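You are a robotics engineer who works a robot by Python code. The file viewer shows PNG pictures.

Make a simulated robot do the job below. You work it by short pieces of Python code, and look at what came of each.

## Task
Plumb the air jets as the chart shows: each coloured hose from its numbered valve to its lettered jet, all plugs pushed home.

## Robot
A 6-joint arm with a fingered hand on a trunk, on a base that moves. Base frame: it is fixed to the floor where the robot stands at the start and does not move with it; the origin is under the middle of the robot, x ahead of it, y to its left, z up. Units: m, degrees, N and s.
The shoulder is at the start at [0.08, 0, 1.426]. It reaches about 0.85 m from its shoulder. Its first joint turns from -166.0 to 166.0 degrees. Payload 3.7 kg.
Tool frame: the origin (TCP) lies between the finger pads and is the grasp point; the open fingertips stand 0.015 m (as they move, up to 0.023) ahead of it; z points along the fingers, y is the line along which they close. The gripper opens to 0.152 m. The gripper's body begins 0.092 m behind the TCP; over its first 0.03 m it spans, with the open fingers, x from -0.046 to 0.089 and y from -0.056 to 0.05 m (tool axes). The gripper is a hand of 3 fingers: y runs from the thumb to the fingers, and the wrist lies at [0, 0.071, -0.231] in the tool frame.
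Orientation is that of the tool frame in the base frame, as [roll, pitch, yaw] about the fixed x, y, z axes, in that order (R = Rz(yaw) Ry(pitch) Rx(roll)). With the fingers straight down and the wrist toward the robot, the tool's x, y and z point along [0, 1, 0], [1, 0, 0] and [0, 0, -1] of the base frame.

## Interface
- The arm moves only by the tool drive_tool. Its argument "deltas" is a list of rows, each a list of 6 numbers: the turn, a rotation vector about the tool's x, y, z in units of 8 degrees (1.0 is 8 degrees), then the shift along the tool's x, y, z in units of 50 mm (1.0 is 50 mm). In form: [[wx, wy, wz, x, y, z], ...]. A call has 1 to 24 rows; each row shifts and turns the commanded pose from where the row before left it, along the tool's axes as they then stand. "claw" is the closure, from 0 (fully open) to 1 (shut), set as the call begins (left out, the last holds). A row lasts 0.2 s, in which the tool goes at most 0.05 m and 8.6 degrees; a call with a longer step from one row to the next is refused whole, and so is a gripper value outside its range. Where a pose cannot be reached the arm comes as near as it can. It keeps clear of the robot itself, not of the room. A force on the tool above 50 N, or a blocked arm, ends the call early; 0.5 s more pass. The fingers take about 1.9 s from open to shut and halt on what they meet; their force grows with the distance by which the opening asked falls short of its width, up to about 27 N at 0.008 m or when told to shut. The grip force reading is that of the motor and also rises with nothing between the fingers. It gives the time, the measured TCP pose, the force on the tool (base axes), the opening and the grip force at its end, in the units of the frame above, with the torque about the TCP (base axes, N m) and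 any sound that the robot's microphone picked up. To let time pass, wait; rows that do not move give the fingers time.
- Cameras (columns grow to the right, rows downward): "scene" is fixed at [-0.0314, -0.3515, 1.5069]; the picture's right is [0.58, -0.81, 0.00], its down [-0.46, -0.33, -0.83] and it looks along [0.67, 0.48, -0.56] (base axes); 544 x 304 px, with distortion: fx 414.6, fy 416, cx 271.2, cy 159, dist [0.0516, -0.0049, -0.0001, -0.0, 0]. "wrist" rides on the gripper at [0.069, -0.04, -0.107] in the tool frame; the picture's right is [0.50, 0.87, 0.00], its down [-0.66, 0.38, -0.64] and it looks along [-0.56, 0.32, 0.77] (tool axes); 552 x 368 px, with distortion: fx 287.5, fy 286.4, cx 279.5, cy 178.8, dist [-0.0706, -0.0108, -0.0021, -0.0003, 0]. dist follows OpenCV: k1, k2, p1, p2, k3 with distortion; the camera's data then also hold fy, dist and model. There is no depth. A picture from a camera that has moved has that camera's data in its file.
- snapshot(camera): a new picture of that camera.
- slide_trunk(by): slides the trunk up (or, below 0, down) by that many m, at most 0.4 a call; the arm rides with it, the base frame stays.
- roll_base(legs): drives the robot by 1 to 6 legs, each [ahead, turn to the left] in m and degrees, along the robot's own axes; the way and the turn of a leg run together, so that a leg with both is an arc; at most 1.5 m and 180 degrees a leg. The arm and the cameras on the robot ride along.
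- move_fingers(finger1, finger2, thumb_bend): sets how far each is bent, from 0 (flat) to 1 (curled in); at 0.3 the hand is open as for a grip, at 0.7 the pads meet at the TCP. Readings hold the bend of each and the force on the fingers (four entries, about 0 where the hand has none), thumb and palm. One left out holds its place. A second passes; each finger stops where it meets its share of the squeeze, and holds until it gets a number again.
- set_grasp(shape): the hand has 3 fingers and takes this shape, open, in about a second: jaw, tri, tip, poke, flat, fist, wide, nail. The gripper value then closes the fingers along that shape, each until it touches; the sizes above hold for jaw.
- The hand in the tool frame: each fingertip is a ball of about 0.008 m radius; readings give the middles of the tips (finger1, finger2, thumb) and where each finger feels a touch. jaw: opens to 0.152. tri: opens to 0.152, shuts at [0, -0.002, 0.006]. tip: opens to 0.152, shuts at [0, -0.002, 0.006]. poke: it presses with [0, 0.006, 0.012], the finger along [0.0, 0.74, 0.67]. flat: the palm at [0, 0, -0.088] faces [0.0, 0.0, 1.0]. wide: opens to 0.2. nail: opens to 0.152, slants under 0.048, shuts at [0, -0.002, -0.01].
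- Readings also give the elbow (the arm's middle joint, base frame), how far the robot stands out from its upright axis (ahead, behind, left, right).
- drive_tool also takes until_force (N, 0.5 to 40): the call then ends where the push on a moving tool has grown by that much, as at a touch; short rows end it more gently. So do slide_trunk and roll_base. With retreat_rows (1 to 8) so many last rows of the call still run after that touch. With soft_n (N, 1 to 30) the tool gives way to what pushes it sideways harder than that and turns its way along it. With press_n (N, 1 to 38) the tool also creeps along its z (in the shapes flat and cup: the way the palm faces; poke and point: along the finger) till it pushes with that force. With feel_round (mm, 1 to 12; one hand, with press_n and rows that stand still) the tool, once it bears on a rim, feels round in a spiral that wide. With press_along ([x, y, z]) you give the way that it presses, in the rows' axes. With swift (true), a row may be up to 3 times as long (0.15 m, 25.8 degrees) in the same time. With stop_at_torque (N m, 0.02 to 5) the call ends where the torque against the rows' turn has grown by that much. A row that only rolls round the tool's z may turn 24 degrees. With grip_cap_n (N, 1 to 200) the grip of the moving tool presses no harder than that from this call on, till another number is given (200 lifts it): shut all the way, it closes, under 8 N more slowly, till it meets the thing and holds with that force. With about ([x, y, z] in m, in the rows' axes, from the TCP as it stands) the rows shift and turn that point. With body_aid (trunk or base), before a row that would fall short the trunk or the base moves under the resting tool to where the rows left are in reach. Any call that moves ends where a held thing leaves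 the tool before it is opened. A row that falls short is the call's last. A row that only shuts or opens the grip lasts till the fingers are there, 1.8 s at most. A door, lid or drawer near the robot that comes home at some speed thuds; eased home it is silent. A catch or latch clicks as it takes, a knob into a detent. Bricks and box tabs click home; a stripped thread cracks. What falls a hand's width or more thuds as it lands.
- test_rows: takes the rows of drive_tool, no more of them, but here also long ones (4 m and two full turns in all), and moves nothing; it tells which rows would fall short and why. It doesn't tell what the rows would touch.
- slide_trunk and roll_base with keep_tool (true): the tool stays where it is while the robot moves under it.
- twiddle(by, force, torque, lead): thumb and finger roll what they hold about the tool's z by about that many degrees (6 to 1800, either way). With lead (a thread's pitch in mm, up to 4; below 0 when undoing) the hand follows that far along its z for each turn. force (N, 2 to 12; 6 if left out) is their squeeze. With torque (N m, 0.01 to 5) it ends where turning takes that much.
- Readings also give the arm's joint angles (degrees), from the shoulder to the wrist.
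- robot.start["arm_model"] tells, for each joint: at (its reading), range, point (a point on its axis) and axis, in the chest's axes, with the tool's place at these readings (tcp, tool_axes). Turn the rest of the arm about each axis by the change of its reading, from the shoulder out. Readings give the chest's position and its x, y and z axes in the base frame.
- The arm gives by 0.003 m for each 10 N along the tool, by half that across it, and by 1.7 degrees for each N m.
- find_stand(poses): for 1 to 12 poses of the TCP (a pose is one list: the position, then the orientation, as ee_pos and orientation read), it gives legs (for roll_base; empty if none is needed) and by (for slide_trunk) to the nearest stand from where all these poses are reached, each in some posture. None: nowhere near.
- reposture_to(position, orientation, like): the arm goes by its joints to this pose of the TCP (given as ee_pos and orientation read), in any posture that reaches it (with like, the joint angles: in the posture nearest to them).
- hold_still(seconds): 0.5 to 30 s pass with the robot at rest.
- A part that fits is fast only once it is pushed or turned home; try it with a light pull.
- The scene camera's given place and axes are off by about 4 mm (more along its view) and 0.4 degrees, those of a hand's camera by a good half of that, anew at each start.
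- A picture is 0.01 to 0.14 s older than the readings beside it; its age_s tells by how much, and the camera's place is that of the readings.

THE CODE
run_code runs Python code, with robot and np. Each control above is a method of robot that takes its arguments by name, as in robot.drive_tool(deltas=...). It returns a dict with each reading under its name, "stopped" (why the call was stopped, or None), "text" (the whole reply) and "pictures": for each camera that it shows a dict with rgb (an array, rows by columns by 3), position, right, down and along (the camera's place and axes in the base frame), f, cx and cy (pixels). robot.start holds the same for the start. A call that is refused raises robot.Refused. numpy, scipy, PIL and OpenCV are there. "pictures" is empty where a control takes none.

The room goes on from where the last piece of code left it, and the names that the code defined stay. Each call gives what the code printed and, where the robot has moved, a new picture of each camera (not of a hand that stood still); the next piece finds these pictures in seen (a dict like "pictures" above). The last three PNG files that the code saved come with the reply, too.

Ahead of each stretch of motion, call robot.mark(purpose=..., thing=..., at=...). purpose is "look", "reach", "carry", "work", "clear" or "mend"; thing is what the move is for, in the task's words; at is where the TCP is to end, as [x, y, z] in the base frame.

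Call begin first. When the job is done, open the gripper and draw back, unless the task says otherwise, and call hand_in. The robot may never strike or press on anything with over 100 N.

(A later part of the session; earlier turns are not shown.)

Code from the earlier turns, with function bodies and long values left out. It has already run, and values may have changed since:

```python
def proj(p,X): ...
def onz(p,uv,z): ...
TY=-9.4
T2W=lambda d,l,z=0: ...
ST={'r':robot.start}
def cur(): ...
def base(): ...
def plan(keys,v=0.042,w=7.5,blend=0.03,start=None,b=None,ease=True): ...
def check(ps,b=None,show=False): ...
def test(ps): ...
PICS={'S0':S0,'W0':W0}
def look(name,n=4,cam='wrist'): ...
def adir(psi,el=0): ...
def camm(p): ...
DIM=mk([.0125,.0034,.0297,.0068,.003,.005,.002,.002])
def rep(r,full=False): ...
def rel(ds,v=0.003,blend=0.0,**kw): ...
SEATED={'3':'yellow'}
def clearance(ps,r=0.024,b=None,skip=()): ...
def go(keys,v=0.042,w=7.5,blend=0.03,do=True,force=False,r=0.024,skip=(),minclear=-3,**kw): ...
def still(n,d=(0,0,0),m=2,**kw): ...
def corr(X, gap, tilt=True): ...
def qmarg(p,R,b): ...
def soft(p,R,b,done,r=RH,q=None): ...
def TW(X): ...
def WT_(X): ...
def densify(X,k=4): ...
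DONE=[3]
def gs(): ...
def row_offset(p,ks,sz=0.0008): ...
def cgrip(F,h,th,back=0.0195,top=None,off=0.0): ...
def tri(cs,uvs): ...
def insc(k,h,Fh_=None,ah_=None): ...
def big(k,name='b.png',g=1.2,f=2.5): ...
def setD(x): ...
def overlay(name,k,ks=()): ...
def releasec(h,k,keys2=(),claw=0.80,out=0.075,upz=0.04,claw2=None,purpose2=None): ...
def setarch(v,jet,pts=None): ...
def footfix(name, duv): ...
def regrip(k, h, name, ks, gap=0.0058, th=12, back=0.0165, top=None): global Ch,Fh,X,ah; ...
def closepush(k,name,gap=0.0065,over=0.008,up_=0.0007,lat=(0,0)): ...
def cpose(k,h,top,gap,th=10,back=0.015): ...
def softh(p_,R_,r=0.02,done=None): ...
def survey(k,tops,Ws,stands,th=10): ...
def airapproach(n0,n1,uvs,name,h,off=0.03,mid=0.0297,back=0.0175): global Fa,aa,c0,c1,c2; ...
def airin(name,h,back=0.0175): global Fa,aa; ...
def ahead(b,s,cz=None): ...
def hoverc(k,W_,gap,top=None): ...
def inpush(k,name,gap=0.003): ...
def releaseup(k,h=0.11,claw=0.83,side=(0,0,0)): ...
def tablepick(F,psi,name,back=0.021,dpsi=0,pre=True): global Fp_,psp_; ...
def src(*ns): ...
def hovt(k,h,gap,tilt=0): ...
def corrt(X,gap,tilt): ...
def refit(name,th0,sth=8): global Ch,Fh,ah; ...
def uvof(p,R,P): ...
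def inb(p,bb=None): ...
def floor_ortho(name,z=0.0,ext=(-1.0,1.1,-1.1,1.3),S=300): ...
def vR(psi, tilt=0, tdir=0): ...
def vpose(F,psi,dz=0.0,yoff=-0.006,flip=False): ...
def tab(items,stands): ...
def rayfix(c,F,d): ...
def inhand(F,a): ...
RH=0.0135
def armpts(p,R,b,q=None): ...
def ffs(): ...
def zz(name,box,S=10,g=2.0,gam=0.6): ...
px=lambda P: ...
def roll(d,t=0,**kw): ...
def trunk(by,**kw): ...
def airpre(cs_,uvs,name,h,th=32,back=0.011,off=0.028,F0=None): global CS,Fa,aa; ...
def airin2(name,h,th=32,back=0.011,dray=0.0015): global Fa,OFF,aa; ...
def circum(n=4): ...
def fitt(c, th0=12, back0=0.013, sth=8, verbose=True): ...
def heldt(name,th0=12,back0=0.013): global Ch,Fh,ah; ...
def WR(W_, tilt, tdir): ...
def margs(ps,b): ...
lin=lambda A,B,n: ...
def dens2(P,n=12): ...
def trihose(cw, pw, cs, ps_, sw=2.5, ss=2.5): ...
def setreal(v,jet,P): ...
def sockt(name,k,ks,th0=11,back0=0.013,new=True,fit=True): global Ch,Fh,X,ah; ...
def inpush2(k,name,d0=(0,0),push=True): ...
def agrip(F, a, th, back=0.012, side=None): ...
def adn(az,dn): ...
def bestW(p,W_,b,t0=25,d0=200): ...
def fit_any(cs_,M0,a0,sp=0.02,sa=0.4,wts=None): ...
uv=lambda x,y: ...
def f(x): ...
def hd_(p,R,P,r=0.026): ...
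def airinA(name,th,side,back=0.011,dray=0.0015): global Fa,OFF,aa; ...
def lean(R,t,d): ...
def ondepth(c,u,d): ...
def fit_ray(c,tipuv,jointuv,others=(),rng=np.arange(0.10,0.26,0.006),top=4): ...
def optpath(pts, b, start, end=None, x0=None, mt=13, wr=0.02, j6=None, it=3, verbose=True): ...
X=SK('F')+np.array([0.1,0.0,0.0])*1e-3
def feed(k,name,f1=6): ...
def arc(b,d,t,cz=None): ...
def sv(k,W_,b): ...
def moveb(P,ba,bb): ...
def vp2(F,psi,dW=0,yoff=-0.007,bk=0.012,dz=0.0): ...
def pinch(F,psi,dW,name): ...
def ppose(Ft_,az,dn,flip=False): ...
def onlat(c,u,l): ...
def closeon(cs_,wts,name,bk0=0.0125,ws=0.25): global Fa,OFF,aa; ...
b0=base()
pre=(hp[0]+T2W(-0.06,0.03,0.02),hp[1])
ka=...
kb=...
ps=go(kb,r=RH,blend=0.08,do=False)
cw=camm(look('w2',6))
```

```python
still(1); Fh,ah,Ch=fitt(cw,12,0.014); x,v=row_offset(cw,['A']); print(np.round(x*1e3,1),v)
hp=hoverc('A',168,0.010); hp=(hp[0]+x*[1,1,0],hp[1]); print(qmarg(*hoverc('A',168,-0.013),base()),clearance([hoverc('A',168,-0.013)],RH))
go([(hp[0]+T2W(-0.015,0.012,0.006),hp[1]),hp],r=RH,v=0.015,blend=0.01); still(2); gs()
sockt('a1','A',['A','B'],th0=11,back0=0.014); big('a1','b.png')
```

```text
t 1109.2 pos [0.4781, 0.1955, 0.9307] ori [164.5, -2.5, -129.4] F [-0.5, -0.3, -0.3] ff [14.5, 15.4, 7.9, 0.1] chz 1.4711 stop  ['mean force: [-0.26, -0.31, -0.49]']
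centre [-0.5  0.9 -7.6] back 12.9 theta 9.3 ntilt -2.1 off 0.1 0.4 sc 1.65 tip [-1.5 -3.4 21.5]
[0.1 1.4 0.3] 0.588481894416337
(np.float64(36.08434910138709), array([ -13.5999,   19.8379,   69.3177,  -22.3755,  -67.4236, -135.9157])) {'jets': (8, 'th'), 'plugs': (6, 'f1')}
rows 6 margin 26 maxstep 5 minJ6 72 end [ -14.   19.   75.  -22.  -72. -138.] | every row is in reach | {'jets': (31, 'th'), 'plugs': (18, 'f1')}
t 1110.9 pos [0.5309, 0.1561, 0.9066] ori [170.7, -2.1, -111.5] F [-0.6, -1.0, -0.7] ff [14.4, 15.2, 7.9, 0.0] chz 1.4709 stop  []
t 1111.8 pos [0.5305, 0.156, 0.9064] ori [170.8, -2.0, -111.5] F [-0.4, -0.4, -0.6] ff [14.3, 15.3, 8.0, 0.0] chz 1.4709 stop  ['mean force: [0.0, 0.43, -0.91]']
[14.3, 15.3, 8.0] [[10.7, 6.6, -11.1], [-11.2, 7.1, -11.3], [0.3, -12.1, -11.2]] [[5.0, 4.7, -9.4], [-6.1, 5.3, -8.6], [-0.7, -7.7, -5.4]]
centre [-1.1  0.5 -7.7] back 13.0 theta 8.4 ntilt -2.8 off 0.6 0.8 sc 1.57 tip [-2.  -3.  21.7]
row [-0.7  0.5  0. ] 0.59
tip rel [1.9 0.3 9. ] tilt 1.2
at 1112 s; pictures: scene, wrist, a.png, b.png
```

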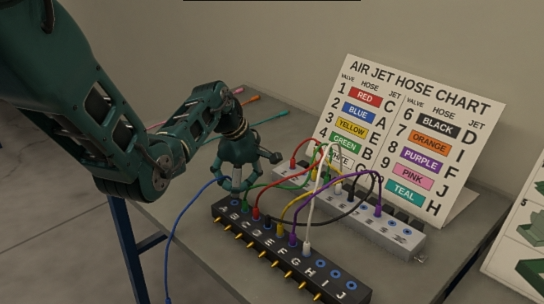

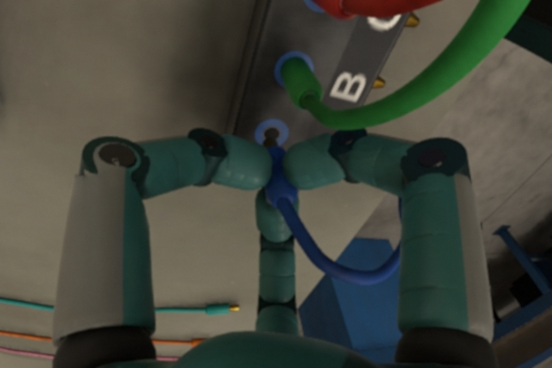

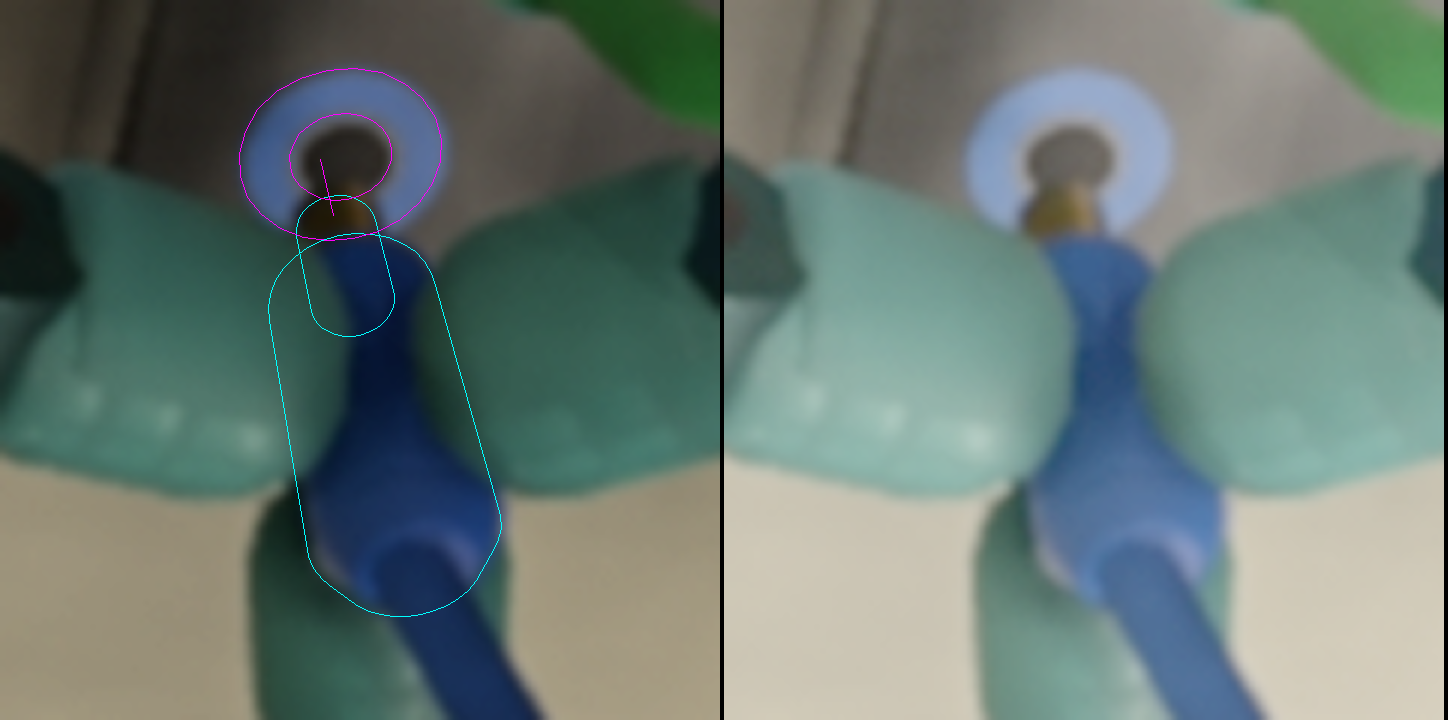

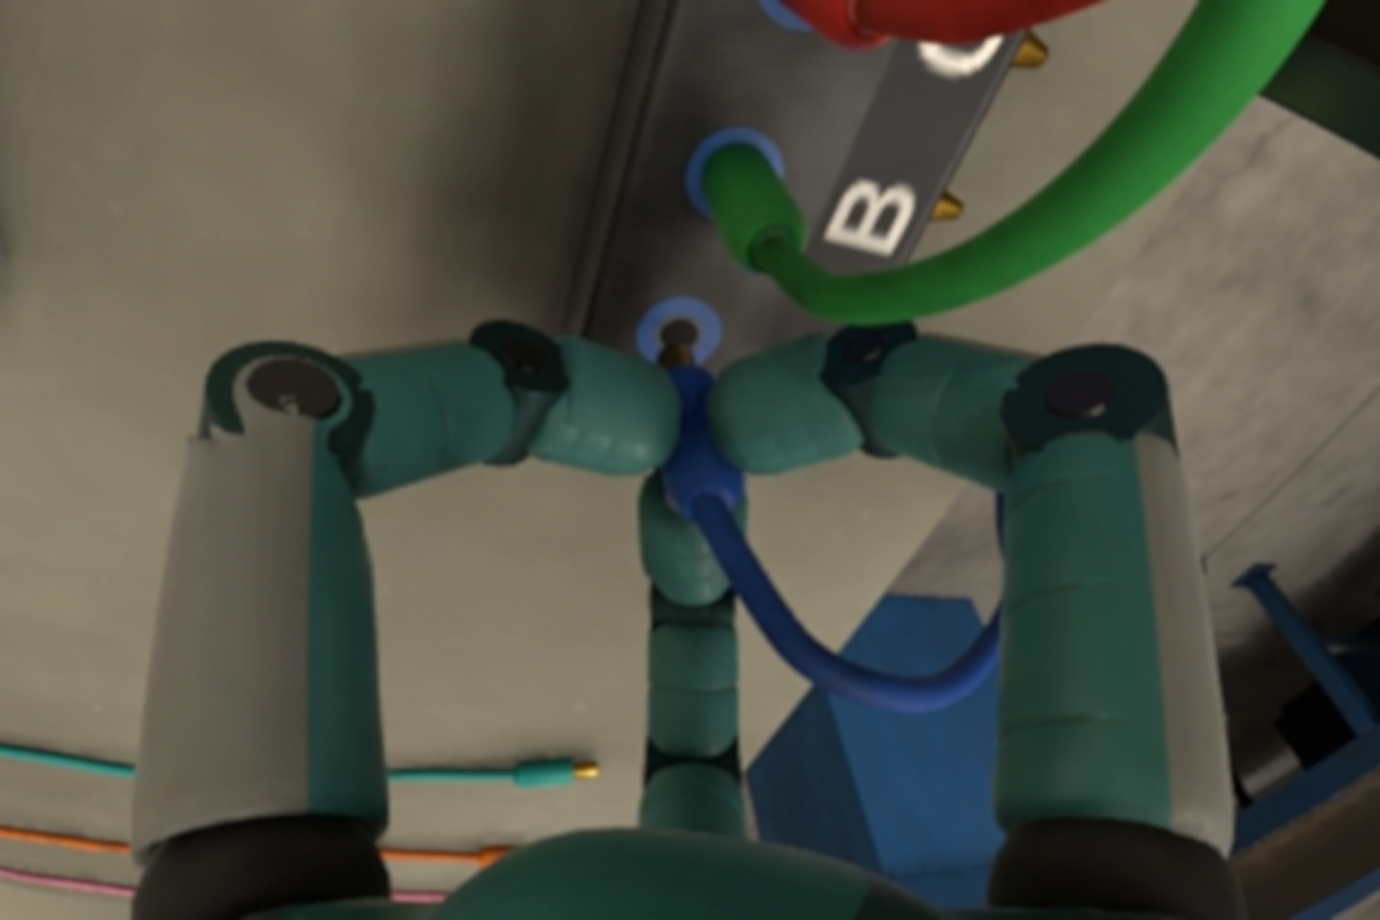

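```python
X=X+np.array([-0.0003,0,0])
robot.mark(purpose='work',thing='blue plug into jet A',at=[float(x) for x in corr(X,-0.013)[0]])
go([corr(X,0.003,tilt=False)],v=0.006,w=4,r=RH); still(2)
sockt('a2','A',['A'],th0=9,back0=0.013)
```

```text
rows 2 margin 34 maxstep 1 minJ6 71 end [ -14.   19.   74.  -22.  -71. -137.] | every row is in reach | {'jets': (25, 'th'), 'plugs': (14, 'f1')}
t 1112.9 pos [0.5295, 0.1565, 0.901] ori [170.8, -2.0, -111.5] F [-0.2, 1.1, -0.3] ff [14.4, 15.3, 7.7, 0.0] chz 1.4709 stop  []
t 1113.8 pos [0.5295, 0.1564, 0.901] ori [170.6, -2.1, -111.4] F [-0.1, -1.1, -0.3] ff [14.4, 15.4, 7.4, 0.0] chz 1.4709 stop  ['mean force: [-0.14, 0.1, -0.29]']
centre [-1.   0.6 -7.7] back 12.3 theta 2.8 ntilt -7.7 off 0.7 0.7 sc 1.47 tip [-4.2 -0.  21. ]
row [-0.6  0.6  0.1] 0.37
tip rel [-1.1  3.6  4.6] tilt 8.7
at 1114 s; pictures: scene, wrist, a.png
```

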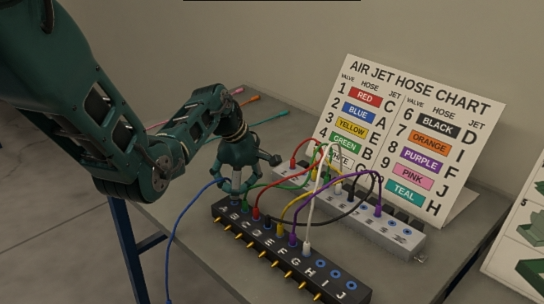

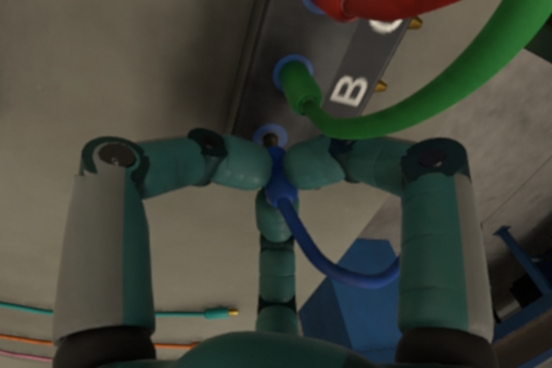

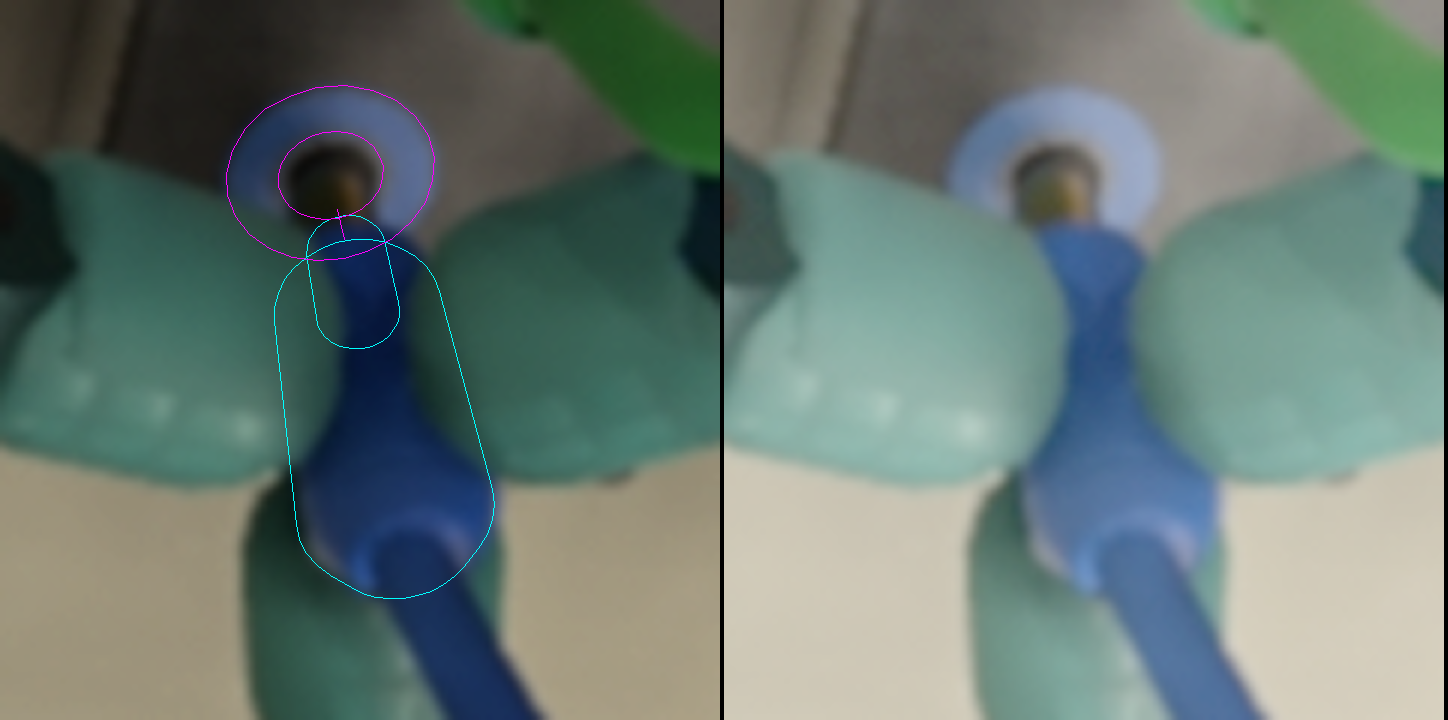

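```python
fa=[fitt(camm(PICS[n]),9,0.013,sth=6) for n in ('w2','a1')]; Fh=(fa[0][0]+fa[1][0])/2; ah=fa[0][1]+fa[1][1]; ah/=np.linalg.norm(ah)
overlay('a2','A'); pe,Re=cur(); e=X-(pe+Re@(Fh+ah*DIM['lb']))
if np.linalg.norm(e[:2])<0.002: sn=inpush2('A','a3',e[:2]*0.8)
```

```text
centre [-1.   0.6 -7.7] back 13.1 theta 9.6 ntilt -1.7 off 0.3 0.9 sc 1.63 tip [-1.5 -3.5 21.7]
centre [-1.   0.6 -7.7] back 13.1 theta 8.3 ntilt -2.8 off 0.4 0.7 sc 1.58 tip [-2.  -3.  21.7]
tip rel [0.9 0.2 3.5] tilt 0.5
t 1115.8 pos [0.5293, 0.1566, 0.8909] ori [170.6, -2.1, -111.4] F [0.5, 1.3, -1.9] ff [14.0, 16.4, 6.7, 0.0] chz 1.4708 stop stopped in row 7: the force on the tool changed by as much a []
tip depth -6.6
t 1118.0 pos [0.5289, 0.1563, 0.8839] ori [171.2, -1.8, -111.5] F [-3.1, -0.9, 13.9] ff [24.6, 26.3, 19.6, 0.1] chz 1.4714 stop  ['heard: snap']
[24.6, 26.3, 19.6] [[10.9, 6.2, -12.0], [-10.9, 7.9, -11.5], [-0.5, -11.9, -11.7]] [[4.9, 4.0, -6.9], [-6.4, 4.2, -7.5], [-1.0, -6.0, -5.3]]
True
tip rel [  0.6   0.2 -13.6] tilt 0.5
at 1118 s; pictures: scene, wrist, a.png
```

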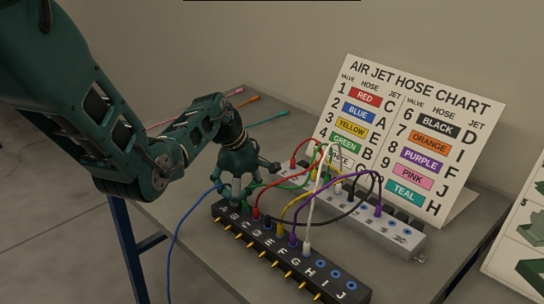

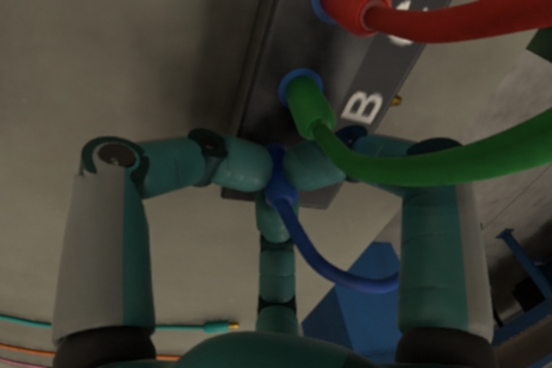

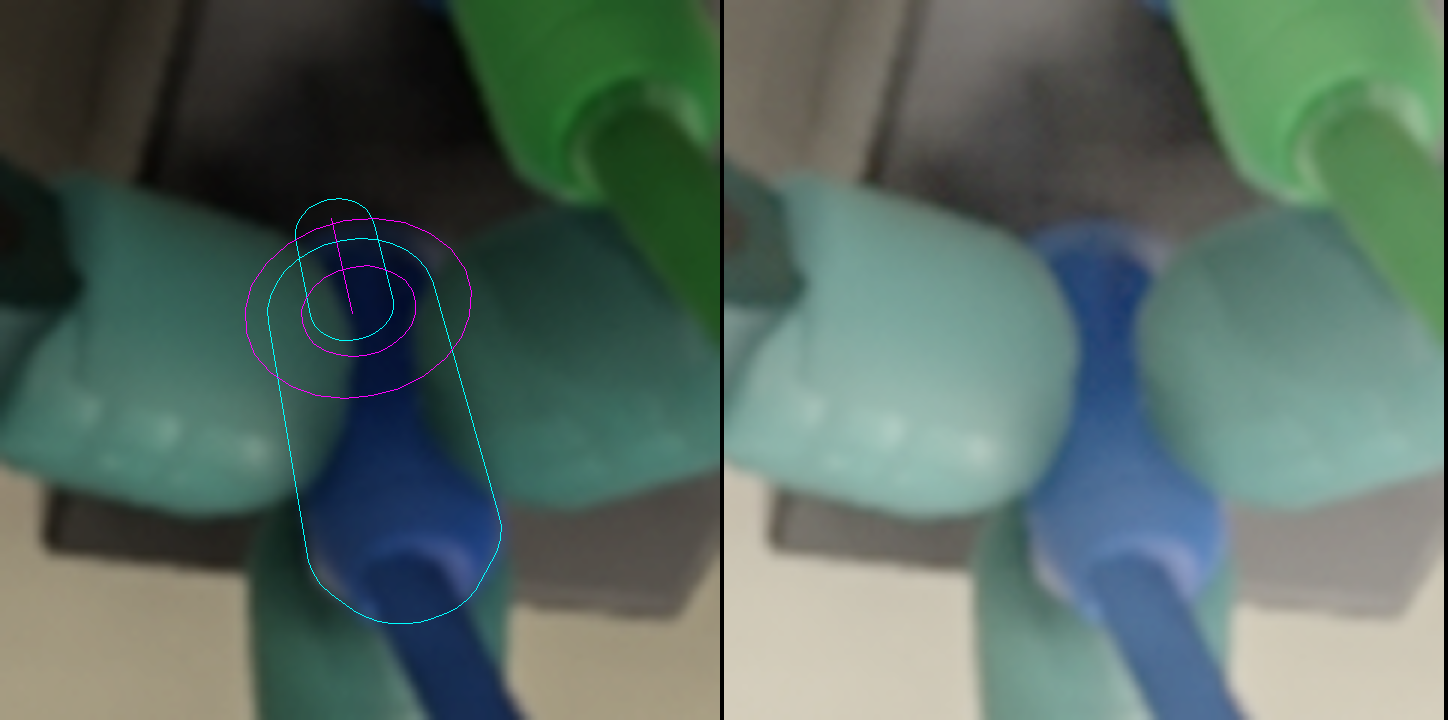

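```python
SEATED['A']='blue'
robot.mark(purpose='clear',thing='blue plug in jet A',at=[float(x) for x in T2W(0.497,0.25,0.975)])
still(2,(0,0,0.004)); still(4,(0,0,0.010),m=4,claw=0.78); rel([T2W(0.003,0.006,0.075)],v=0.01,until_force=4); gs()
cw=camm(look('w2',6)); cs=camm(look('s2',6,cam='scene')); big('w2','a.png'); big('s2','b.png')
b0=base(); F0=T2W(0.318,0.265,0.585); pk=cgrip(F0,160,30,0.012); pre=(pk[0]+adir(160+TY)*0.075+[0,0,0.215],pk[1])
for t in (0,-0.04,-0.08): print(t,[(h,int(qmarg(*cgrip(F0,h,32,0.012)[:2],ahead(b0,t,1.255))[0]),int(qmarg(cgrip(F0,h,30,0.012)[0]+adir(h+TY)*0.075,cgrip(F0,h,30,0.012)[1],ahead(b0,t,1.255))[0])) for h in (135,150,165,180)])
```

```text
t 1118.8 pos [0.5288, 0.1563, 0.884] ori [170.9, -1.9, -111.4] F [-0.2, 1.4, 5.3] ff [23.5, 25.4, 16.3, 0.1] chz 1.4709 stop  []
t 1120.2 pos [0.5276, 0.1557, 0.89] ori [170.7, -2.0, -111.5] F [1.0, 0.1, -0.2] ff [0.0, 0.1, 0.0, 0.0] chz 1.4706 stop  []
t 1123.7 pos [0.533, 0.1616, 0.9652] ori [170.8, -2.0, -111.4] F [0.8, -0.4, 0.1] ff [0.1, 0.0, 0.1, 0.0] chz 1.4706 stop  []
[0.1, 0.0, 0.1] [[20.3, 12.5, -9.8], [-21.6, 12.5, -9.8], [0.2, -24.9, -11.3]] []
0 [(135, 20, 22), (150, 17, 18), (165, 15, 14), (180, 13, 10)]
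-0.04 [(135, 26, 26), (150, 23, 21), (165, 20, 17), (180, 18, 12)]
-0.08 [(135, 33, 32), (150, 30, 26), (165, 27, 21), (180, 25, 16)]
at 1124 s; pictures: scene, wrist, a.png, b.png
```

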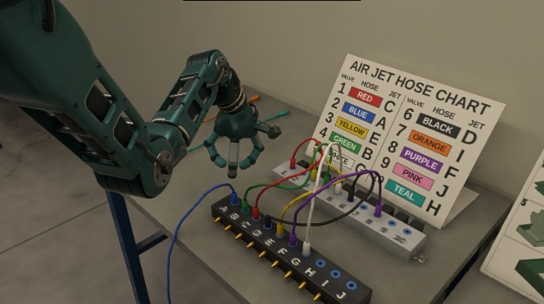

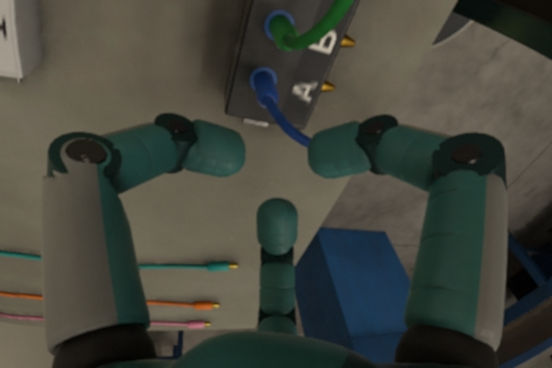

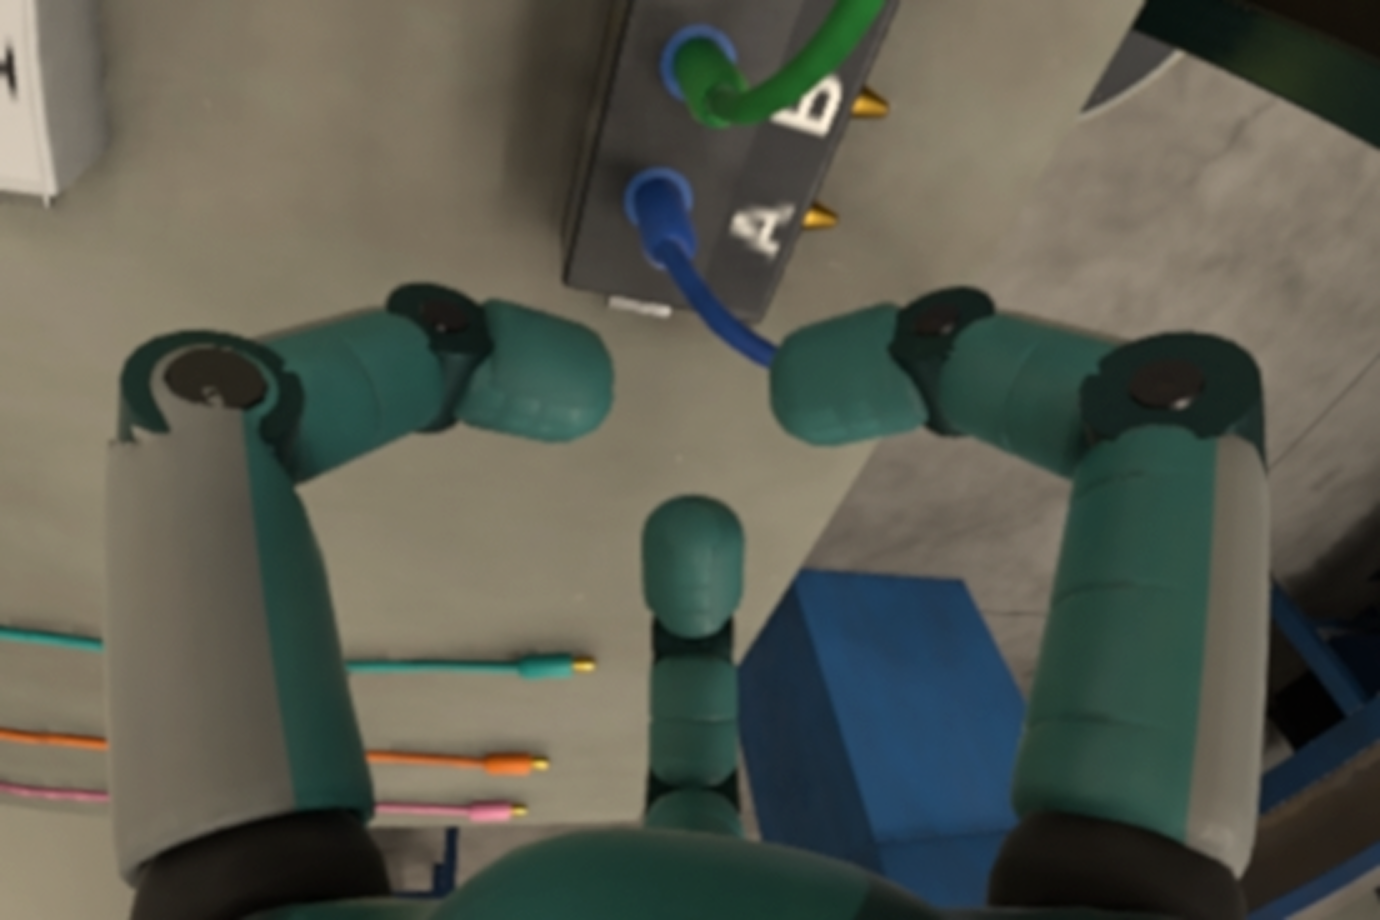

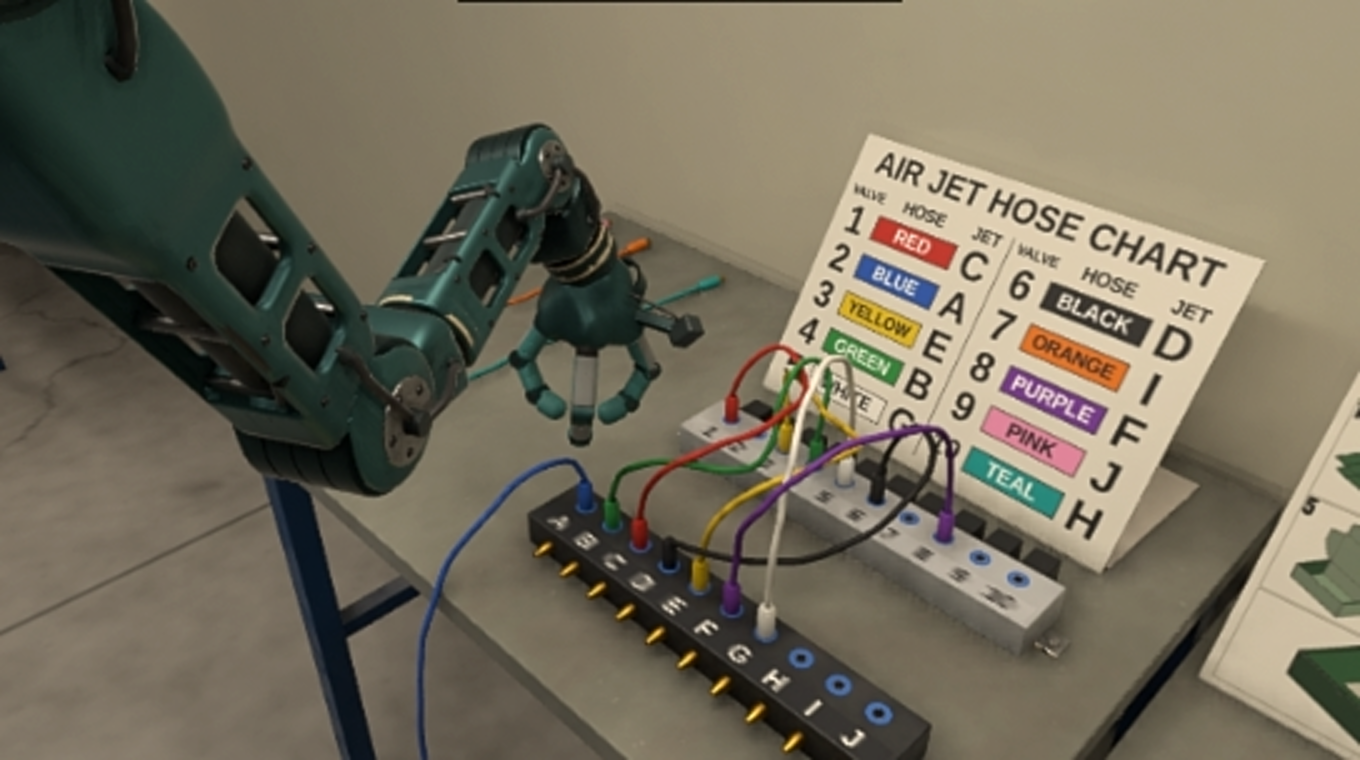

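```python
E_=WT_(onz(cs,uv(437,595),0.843)); print(np.round(E_,3))
F0=T2W(0.318,E_[1],0.585); pk=cgrip(F0,150,30,0.012); pre=(pk[0]+adir(150+TY)*0.075+[0,0,0.215],pk[1])
HP=TW(densify(np.array([(0.49,0.243,0.93),(0.45,0.25,0.925),(0.40,E_[1],0.885),(0.35,E_[1],0.845),(0.32,E_[1],0.77),(0.315,E_[1],0.58)]),8))
keys=optpath([(0.40,0.33,0.985),(0.29,0.37,0.92)],b0,ST['cmd'],pre,[(105,-10,-10),(35,-22,0)])
ps=go(keys,r=0.026,blend=0.08,w=8.3,do=False); print([int(qmarg(p,R,b0)[0]) for p,R in ps]); cl=[hd_(p,R,HP)[0] for p,R in ps]; print(cl)
if min(cl)>20:
    robot.mark(purpose='reach',thing='blue hose, free plug',at=[float(x) for x in pk[0]])
    go(keys,r=0.026,blend=0.08,w=8.3); c0=camm(look('q0',8)); big('q0','a.png',g=1.6); print(proj(c0,F0)*2.5)
```

```text
[0.348 0.273 0.843]
[[110.0, -10.0, -39.0], [35.0, -37.0, -19.0]]
rows 27 margin 15 maxstep 12 minJ6 77 end [-55.   1.  78.  10. -77.  97.] | every row is in reach | {}
[30, 30, 30, 29, 28, 27, 24, 22, 19, 17, 15, 13, 12, 11, 11, 11, 12, 13, 14, 15, 15, 15, 15, 16, 17, 17, 18, 19]
[42, 41, 38, 37, 38, 37, 39, 39, 39, 43, 50, 55, 62, 69, 77, 85, 92, 99, 99, 93, 85, 77, 72, 72, 75, 77, 78, 75]
rows 27 margin 15 maxstep 12 minJ6 77 end [-55.   1.  78.  10. -77.  97.] | every row is in reach | {}
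t 1127.0 pos [0.3986, 0.2887, 0.952] ori [134.5, 9.8, 145.6] F [-0.2, -0.2, -0.9] ff [0.0, 0.1, 0.0, 0.0] chz 1.4706 stop  []
t 1130.1 pos [0.3056, 0.2646, 0.8114] ori [149.9, 0.2, 50.5] F [0.8, 0.5, -0.1] ff [0.1, 0.0, 0.0, 0.1] chz 1.4706 stop  []
[583.7658  40.2734]
at 1130 s; pictures: scene, wrist, a.png
```

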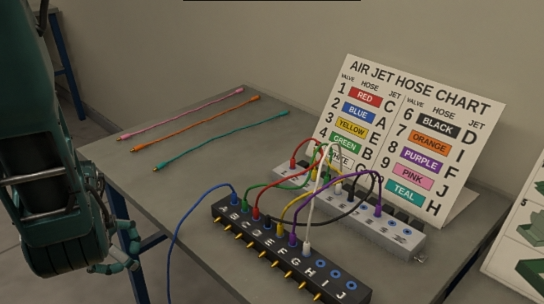

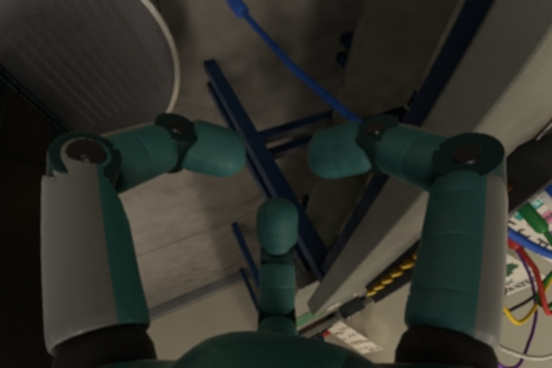

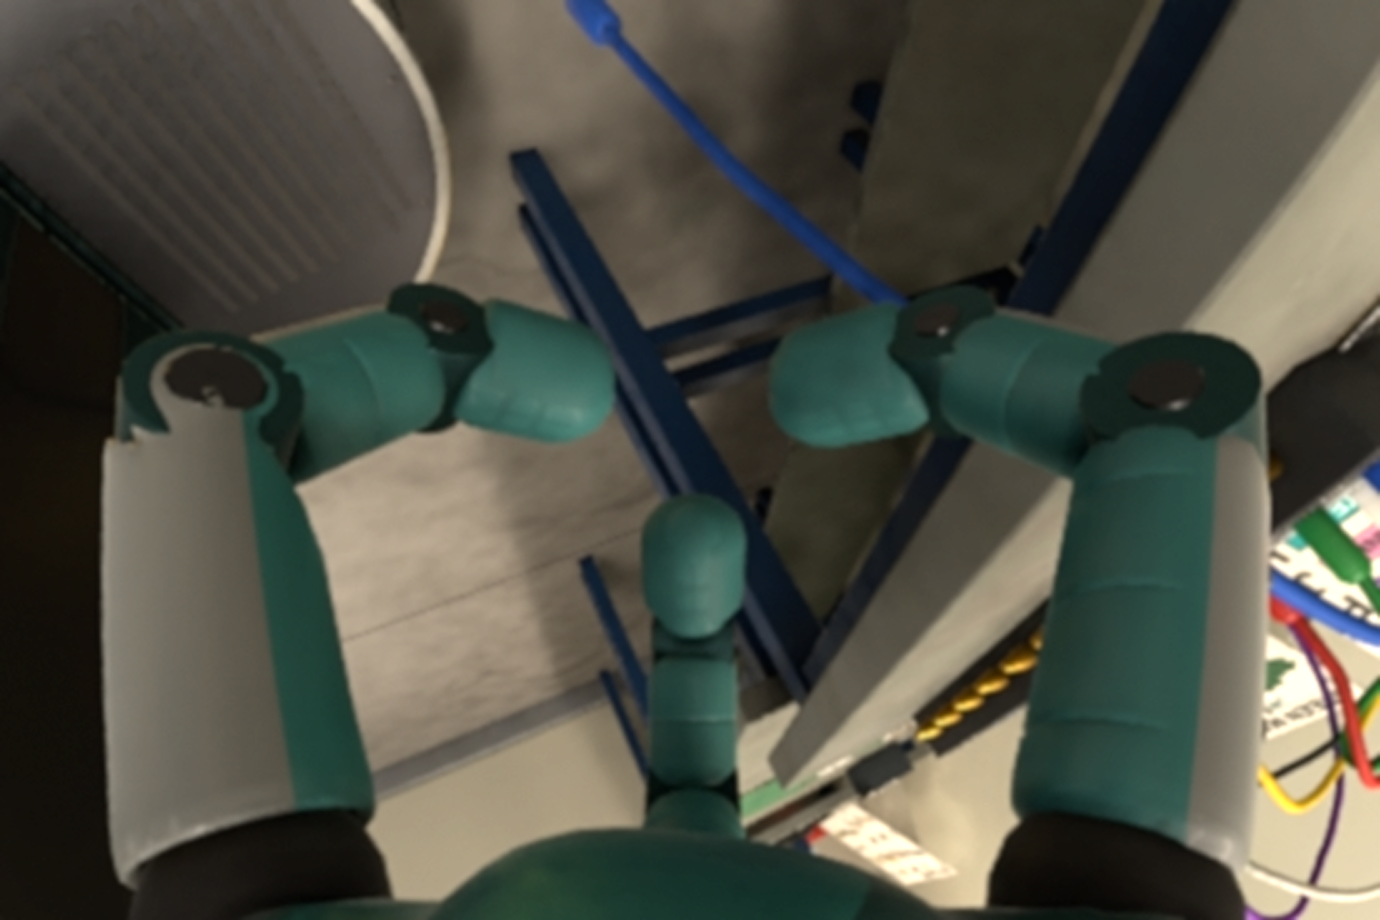

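```python
M=onz(c0,uv(610,35),0.617); print(np.round(WT_(M),3)); p,R=ST['cmd']; HP2=np.array([M+[0,0,z] for z in np.arange(-0.045,0.1,0.01)]); print(hd_(p-[0,0,0.215],R,HP2))
if hd_(p-[0,0,0.215],R,HP2)[0]>12:
    trunk(-0.215); c1=camm(look('q1',8)); big('q1','a.png',g=1.8); print(proj(c1,M)*2.5)
```

```text
[0.318 0.289 0.617]
(48, 'f1')
t 1133.1 pos [0.3044, 0.2626, 0.5954] ori [150.0, 0.1, 50.4] F [0.1, 0.3, -0.1] ff [0.0, 0.0, 0.1, 0.0] chz 1.2552 stop  []
[968.2282 457.5028]
at 1133 s; pictures: scene, wrist, a.png
```

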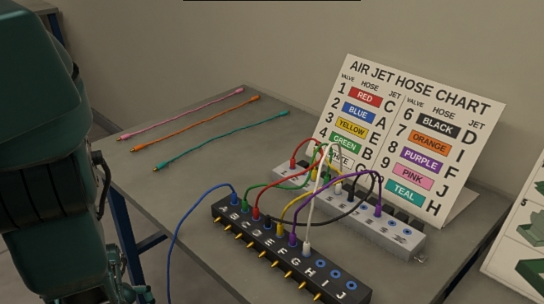

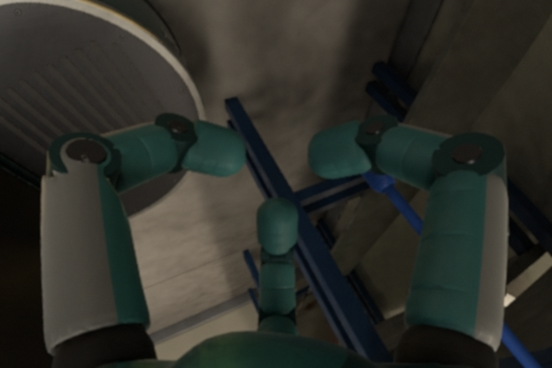

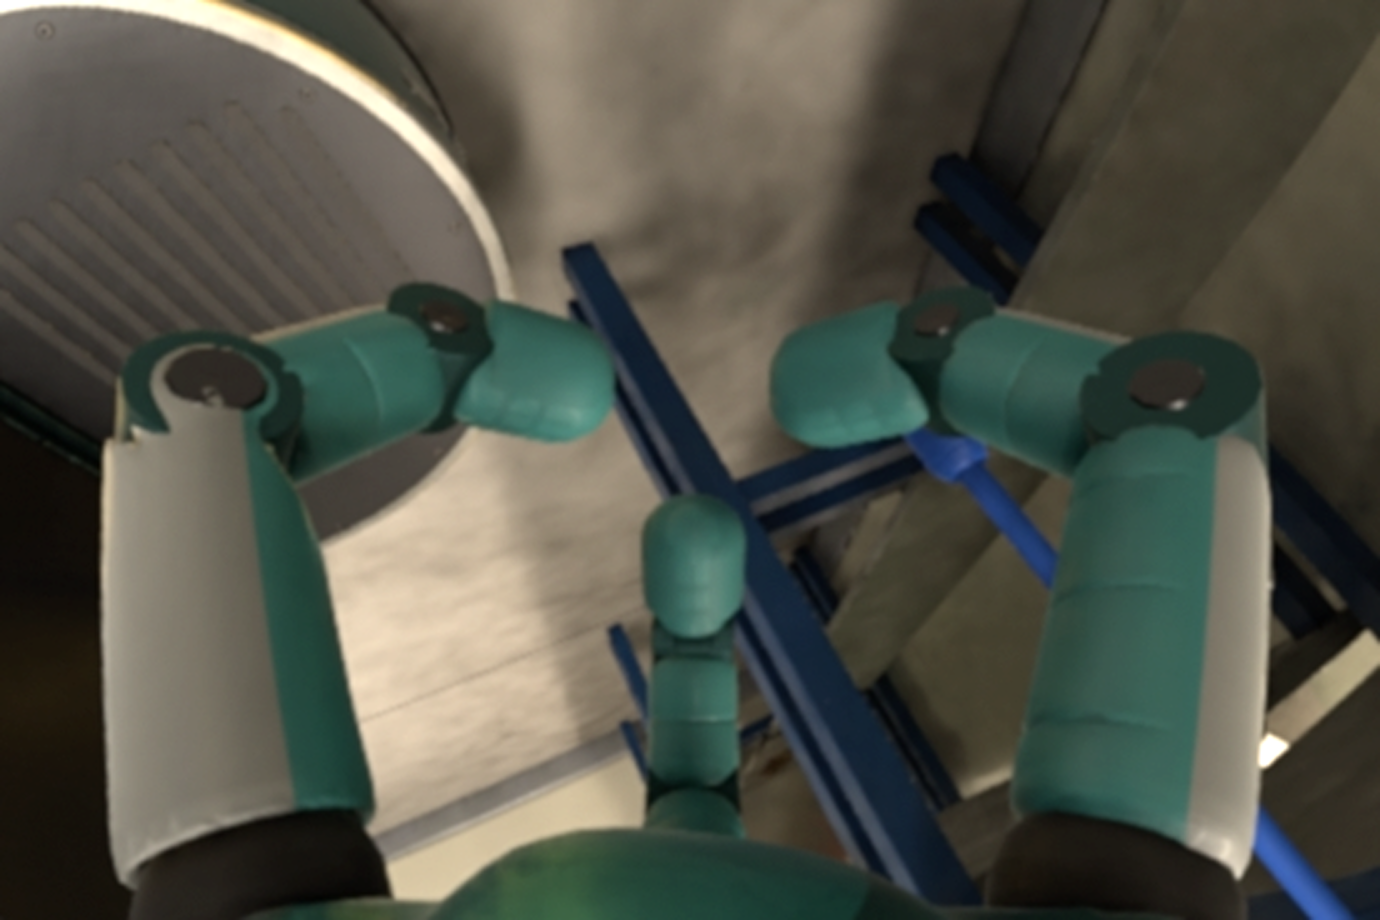

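```python
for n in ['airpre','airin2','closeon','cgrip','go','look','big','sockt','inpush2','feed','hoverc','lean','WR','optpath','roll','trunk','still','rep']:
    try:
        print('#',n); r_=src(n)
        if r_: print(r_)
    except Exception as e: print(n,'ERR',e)
print(cur(), base())
```

```text
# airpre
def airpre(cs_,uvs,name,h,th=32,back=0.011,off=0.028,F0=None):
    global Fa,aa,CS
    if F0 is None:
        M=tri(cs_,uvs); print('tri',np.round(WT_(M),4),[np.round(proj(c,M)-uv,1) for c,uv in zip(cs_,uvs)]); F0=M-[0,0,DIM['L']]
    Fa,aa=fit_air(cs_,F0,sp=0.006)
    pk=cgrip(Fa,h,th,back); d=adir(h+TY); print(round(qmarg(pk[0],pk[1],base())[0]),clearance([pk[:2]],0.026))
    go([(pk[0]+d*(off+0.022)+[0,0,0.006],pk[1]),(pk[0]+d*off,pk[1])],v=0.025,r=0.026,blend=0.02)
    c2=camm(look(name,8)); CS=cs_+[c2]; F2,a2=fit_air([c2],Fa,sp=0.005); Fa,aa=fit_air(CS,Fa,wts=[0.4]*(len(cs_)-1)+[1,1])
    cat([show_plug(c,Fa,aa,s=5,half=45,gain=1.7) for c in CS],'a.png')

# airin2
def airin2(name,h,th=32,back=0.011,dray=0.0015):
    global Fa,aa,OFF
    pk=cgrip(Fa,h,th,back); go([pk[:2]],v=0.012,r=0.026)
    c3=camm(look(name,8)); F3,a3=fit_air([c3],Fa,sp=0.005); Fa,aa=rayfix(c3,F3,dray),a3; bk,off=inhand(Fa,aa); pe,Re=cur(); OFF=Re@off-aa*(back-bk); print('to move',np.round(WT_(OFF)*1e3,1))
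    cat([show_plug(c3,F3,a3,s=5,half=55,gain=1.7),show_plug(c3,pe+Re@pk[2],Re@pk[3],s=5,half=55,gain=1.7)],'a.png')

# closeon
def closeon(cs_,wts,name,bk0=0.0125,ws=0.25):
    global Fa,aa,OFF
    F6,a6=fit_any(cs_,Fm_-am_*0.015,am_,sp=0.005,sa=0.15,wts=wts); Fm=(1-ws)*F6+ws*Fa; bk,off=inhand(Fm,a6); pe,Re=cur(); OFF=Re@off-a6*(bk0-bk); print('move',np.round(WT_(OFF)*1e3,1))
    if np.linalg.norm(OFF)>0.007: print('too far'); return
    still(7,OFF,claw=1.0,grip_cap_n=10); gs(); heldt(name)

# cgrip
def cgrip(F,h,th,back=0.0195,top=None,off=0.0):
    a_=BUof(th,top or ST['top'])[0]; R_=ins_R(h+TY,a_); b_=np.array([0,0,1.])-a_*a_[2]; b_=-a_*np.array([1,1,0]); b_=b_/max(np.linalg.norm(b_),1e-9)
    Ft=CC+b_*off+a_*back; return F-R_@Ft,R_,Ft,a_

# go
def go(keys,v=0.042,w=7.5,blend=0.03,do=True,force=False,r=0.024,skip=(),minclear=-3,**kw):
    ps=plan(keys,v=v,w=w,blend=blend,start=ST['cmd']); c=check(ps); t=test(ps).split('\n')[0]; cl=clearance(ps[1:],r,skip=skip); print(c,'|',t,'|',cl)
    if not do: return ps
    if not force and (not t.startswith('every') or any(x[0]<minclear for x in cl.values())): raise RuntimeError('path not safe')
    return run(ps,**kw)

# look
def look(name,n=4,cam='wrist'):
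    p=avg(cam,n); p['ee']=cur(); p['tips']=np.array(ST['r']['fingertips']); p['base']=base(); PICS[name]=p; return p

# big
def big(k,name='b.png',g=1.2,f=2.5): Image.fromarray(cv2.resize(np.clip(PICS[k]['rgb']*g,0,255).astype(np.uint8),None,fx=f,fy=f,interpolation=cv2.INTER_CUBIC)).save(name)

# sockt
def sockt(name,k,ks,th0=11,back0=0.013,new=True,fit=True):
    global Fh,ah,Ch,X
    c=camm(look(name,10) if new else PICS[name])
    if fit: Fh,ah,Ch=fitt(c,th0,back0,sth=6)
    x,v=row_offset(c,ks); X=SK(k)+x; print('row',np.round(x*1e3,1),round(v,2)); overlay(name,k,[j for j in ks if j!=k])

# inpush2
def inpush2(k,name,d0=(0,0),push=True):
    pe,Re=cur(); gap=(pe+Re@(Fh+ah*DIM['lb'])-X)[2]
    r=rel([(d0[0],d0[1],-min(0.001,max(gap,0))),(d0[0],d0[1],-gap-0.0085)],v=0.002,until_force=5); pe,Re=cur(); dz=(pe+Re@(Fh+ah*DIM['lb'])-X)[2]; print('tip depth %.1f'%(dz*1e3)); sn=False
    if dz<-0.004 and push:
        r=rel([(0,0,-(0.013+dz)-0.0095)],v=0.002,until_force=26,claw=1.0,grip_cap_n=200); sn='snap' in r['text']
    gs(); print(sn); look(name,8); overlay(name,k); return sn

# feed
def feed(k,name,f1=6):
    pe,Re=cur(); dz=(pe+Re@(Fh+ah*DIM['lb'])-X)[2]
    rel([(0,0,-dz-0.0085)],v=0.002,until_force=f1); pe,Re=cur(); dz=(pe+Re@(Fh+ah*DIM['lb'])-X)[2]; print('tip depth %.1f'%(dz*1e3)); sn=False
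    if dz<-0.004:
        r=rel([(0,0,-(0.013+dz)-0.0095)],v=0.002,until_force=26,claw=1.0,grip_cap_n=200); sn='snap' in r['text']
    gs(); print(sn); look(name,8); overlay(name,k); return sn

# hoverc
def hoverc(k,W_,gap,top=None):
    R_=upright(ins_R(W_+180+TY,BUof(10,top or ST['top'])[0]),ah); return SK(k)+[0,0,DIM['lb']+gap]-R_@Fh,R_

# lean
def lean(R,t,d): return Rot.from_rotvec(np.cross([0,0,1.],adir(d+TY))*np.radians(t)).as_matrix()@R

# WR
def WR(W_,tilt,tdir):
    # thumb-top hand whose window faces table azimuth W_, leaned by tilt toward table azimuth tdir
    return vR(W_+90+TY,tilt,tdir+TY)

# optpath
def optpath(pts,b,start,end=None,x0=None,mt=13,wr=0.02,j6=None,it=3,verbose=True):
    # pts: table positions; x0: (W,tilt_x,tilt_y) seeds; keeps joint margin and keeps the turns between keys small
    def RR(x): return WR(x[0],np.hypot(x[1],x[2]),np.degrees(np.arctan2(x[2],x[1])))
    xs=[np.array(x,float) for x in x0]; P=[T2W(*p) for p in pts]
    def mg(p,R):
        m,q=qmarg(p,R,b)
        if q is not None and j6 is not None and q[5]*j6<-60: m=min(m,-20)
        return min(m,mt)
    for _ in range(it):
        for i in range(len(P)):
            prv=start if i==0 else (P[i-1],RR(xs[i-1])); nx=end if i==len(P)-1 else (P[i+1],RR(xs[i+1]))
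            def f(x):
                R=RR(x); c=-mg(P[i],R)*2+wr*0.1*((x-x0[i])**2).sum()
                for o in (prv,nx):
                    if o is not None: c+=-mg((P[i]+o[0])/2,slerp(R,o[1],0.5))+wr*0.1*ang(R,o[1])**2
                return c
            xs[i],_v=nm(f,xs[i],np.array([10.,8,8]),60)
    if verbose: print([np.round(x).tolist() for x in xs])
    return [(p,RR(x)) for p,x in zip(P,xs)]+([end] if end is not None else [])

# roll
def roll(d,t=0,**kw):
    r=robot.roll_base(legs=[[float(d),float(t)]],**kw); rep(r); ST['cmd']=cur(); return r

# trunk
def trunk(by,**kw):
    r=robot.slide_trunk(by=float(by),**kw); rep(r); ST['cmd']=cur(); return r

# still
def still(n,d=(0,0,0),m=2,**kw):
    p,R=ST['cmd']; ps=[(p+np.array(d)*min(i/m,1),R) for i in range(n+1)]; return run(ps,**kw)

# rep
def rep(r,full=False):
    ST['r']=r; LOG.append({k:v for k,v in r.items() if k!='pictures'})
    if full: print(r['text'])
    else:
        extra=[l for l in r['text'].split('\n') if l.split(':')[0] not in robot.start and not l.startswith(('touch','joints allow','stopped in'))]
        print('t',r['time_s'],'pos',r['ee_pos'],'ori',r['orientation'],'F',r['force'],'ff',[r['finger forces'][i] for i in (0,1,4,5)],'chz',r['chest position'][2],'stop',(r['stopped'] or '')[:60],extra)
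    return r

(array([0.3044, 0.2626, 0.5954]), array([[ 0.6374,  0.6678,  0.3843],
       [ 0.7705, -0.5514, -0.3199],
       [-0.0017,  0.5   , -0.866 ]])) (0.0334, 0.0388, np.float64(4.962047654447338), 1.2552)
at 1133 s; pictures: none, as the robot has not moved
```

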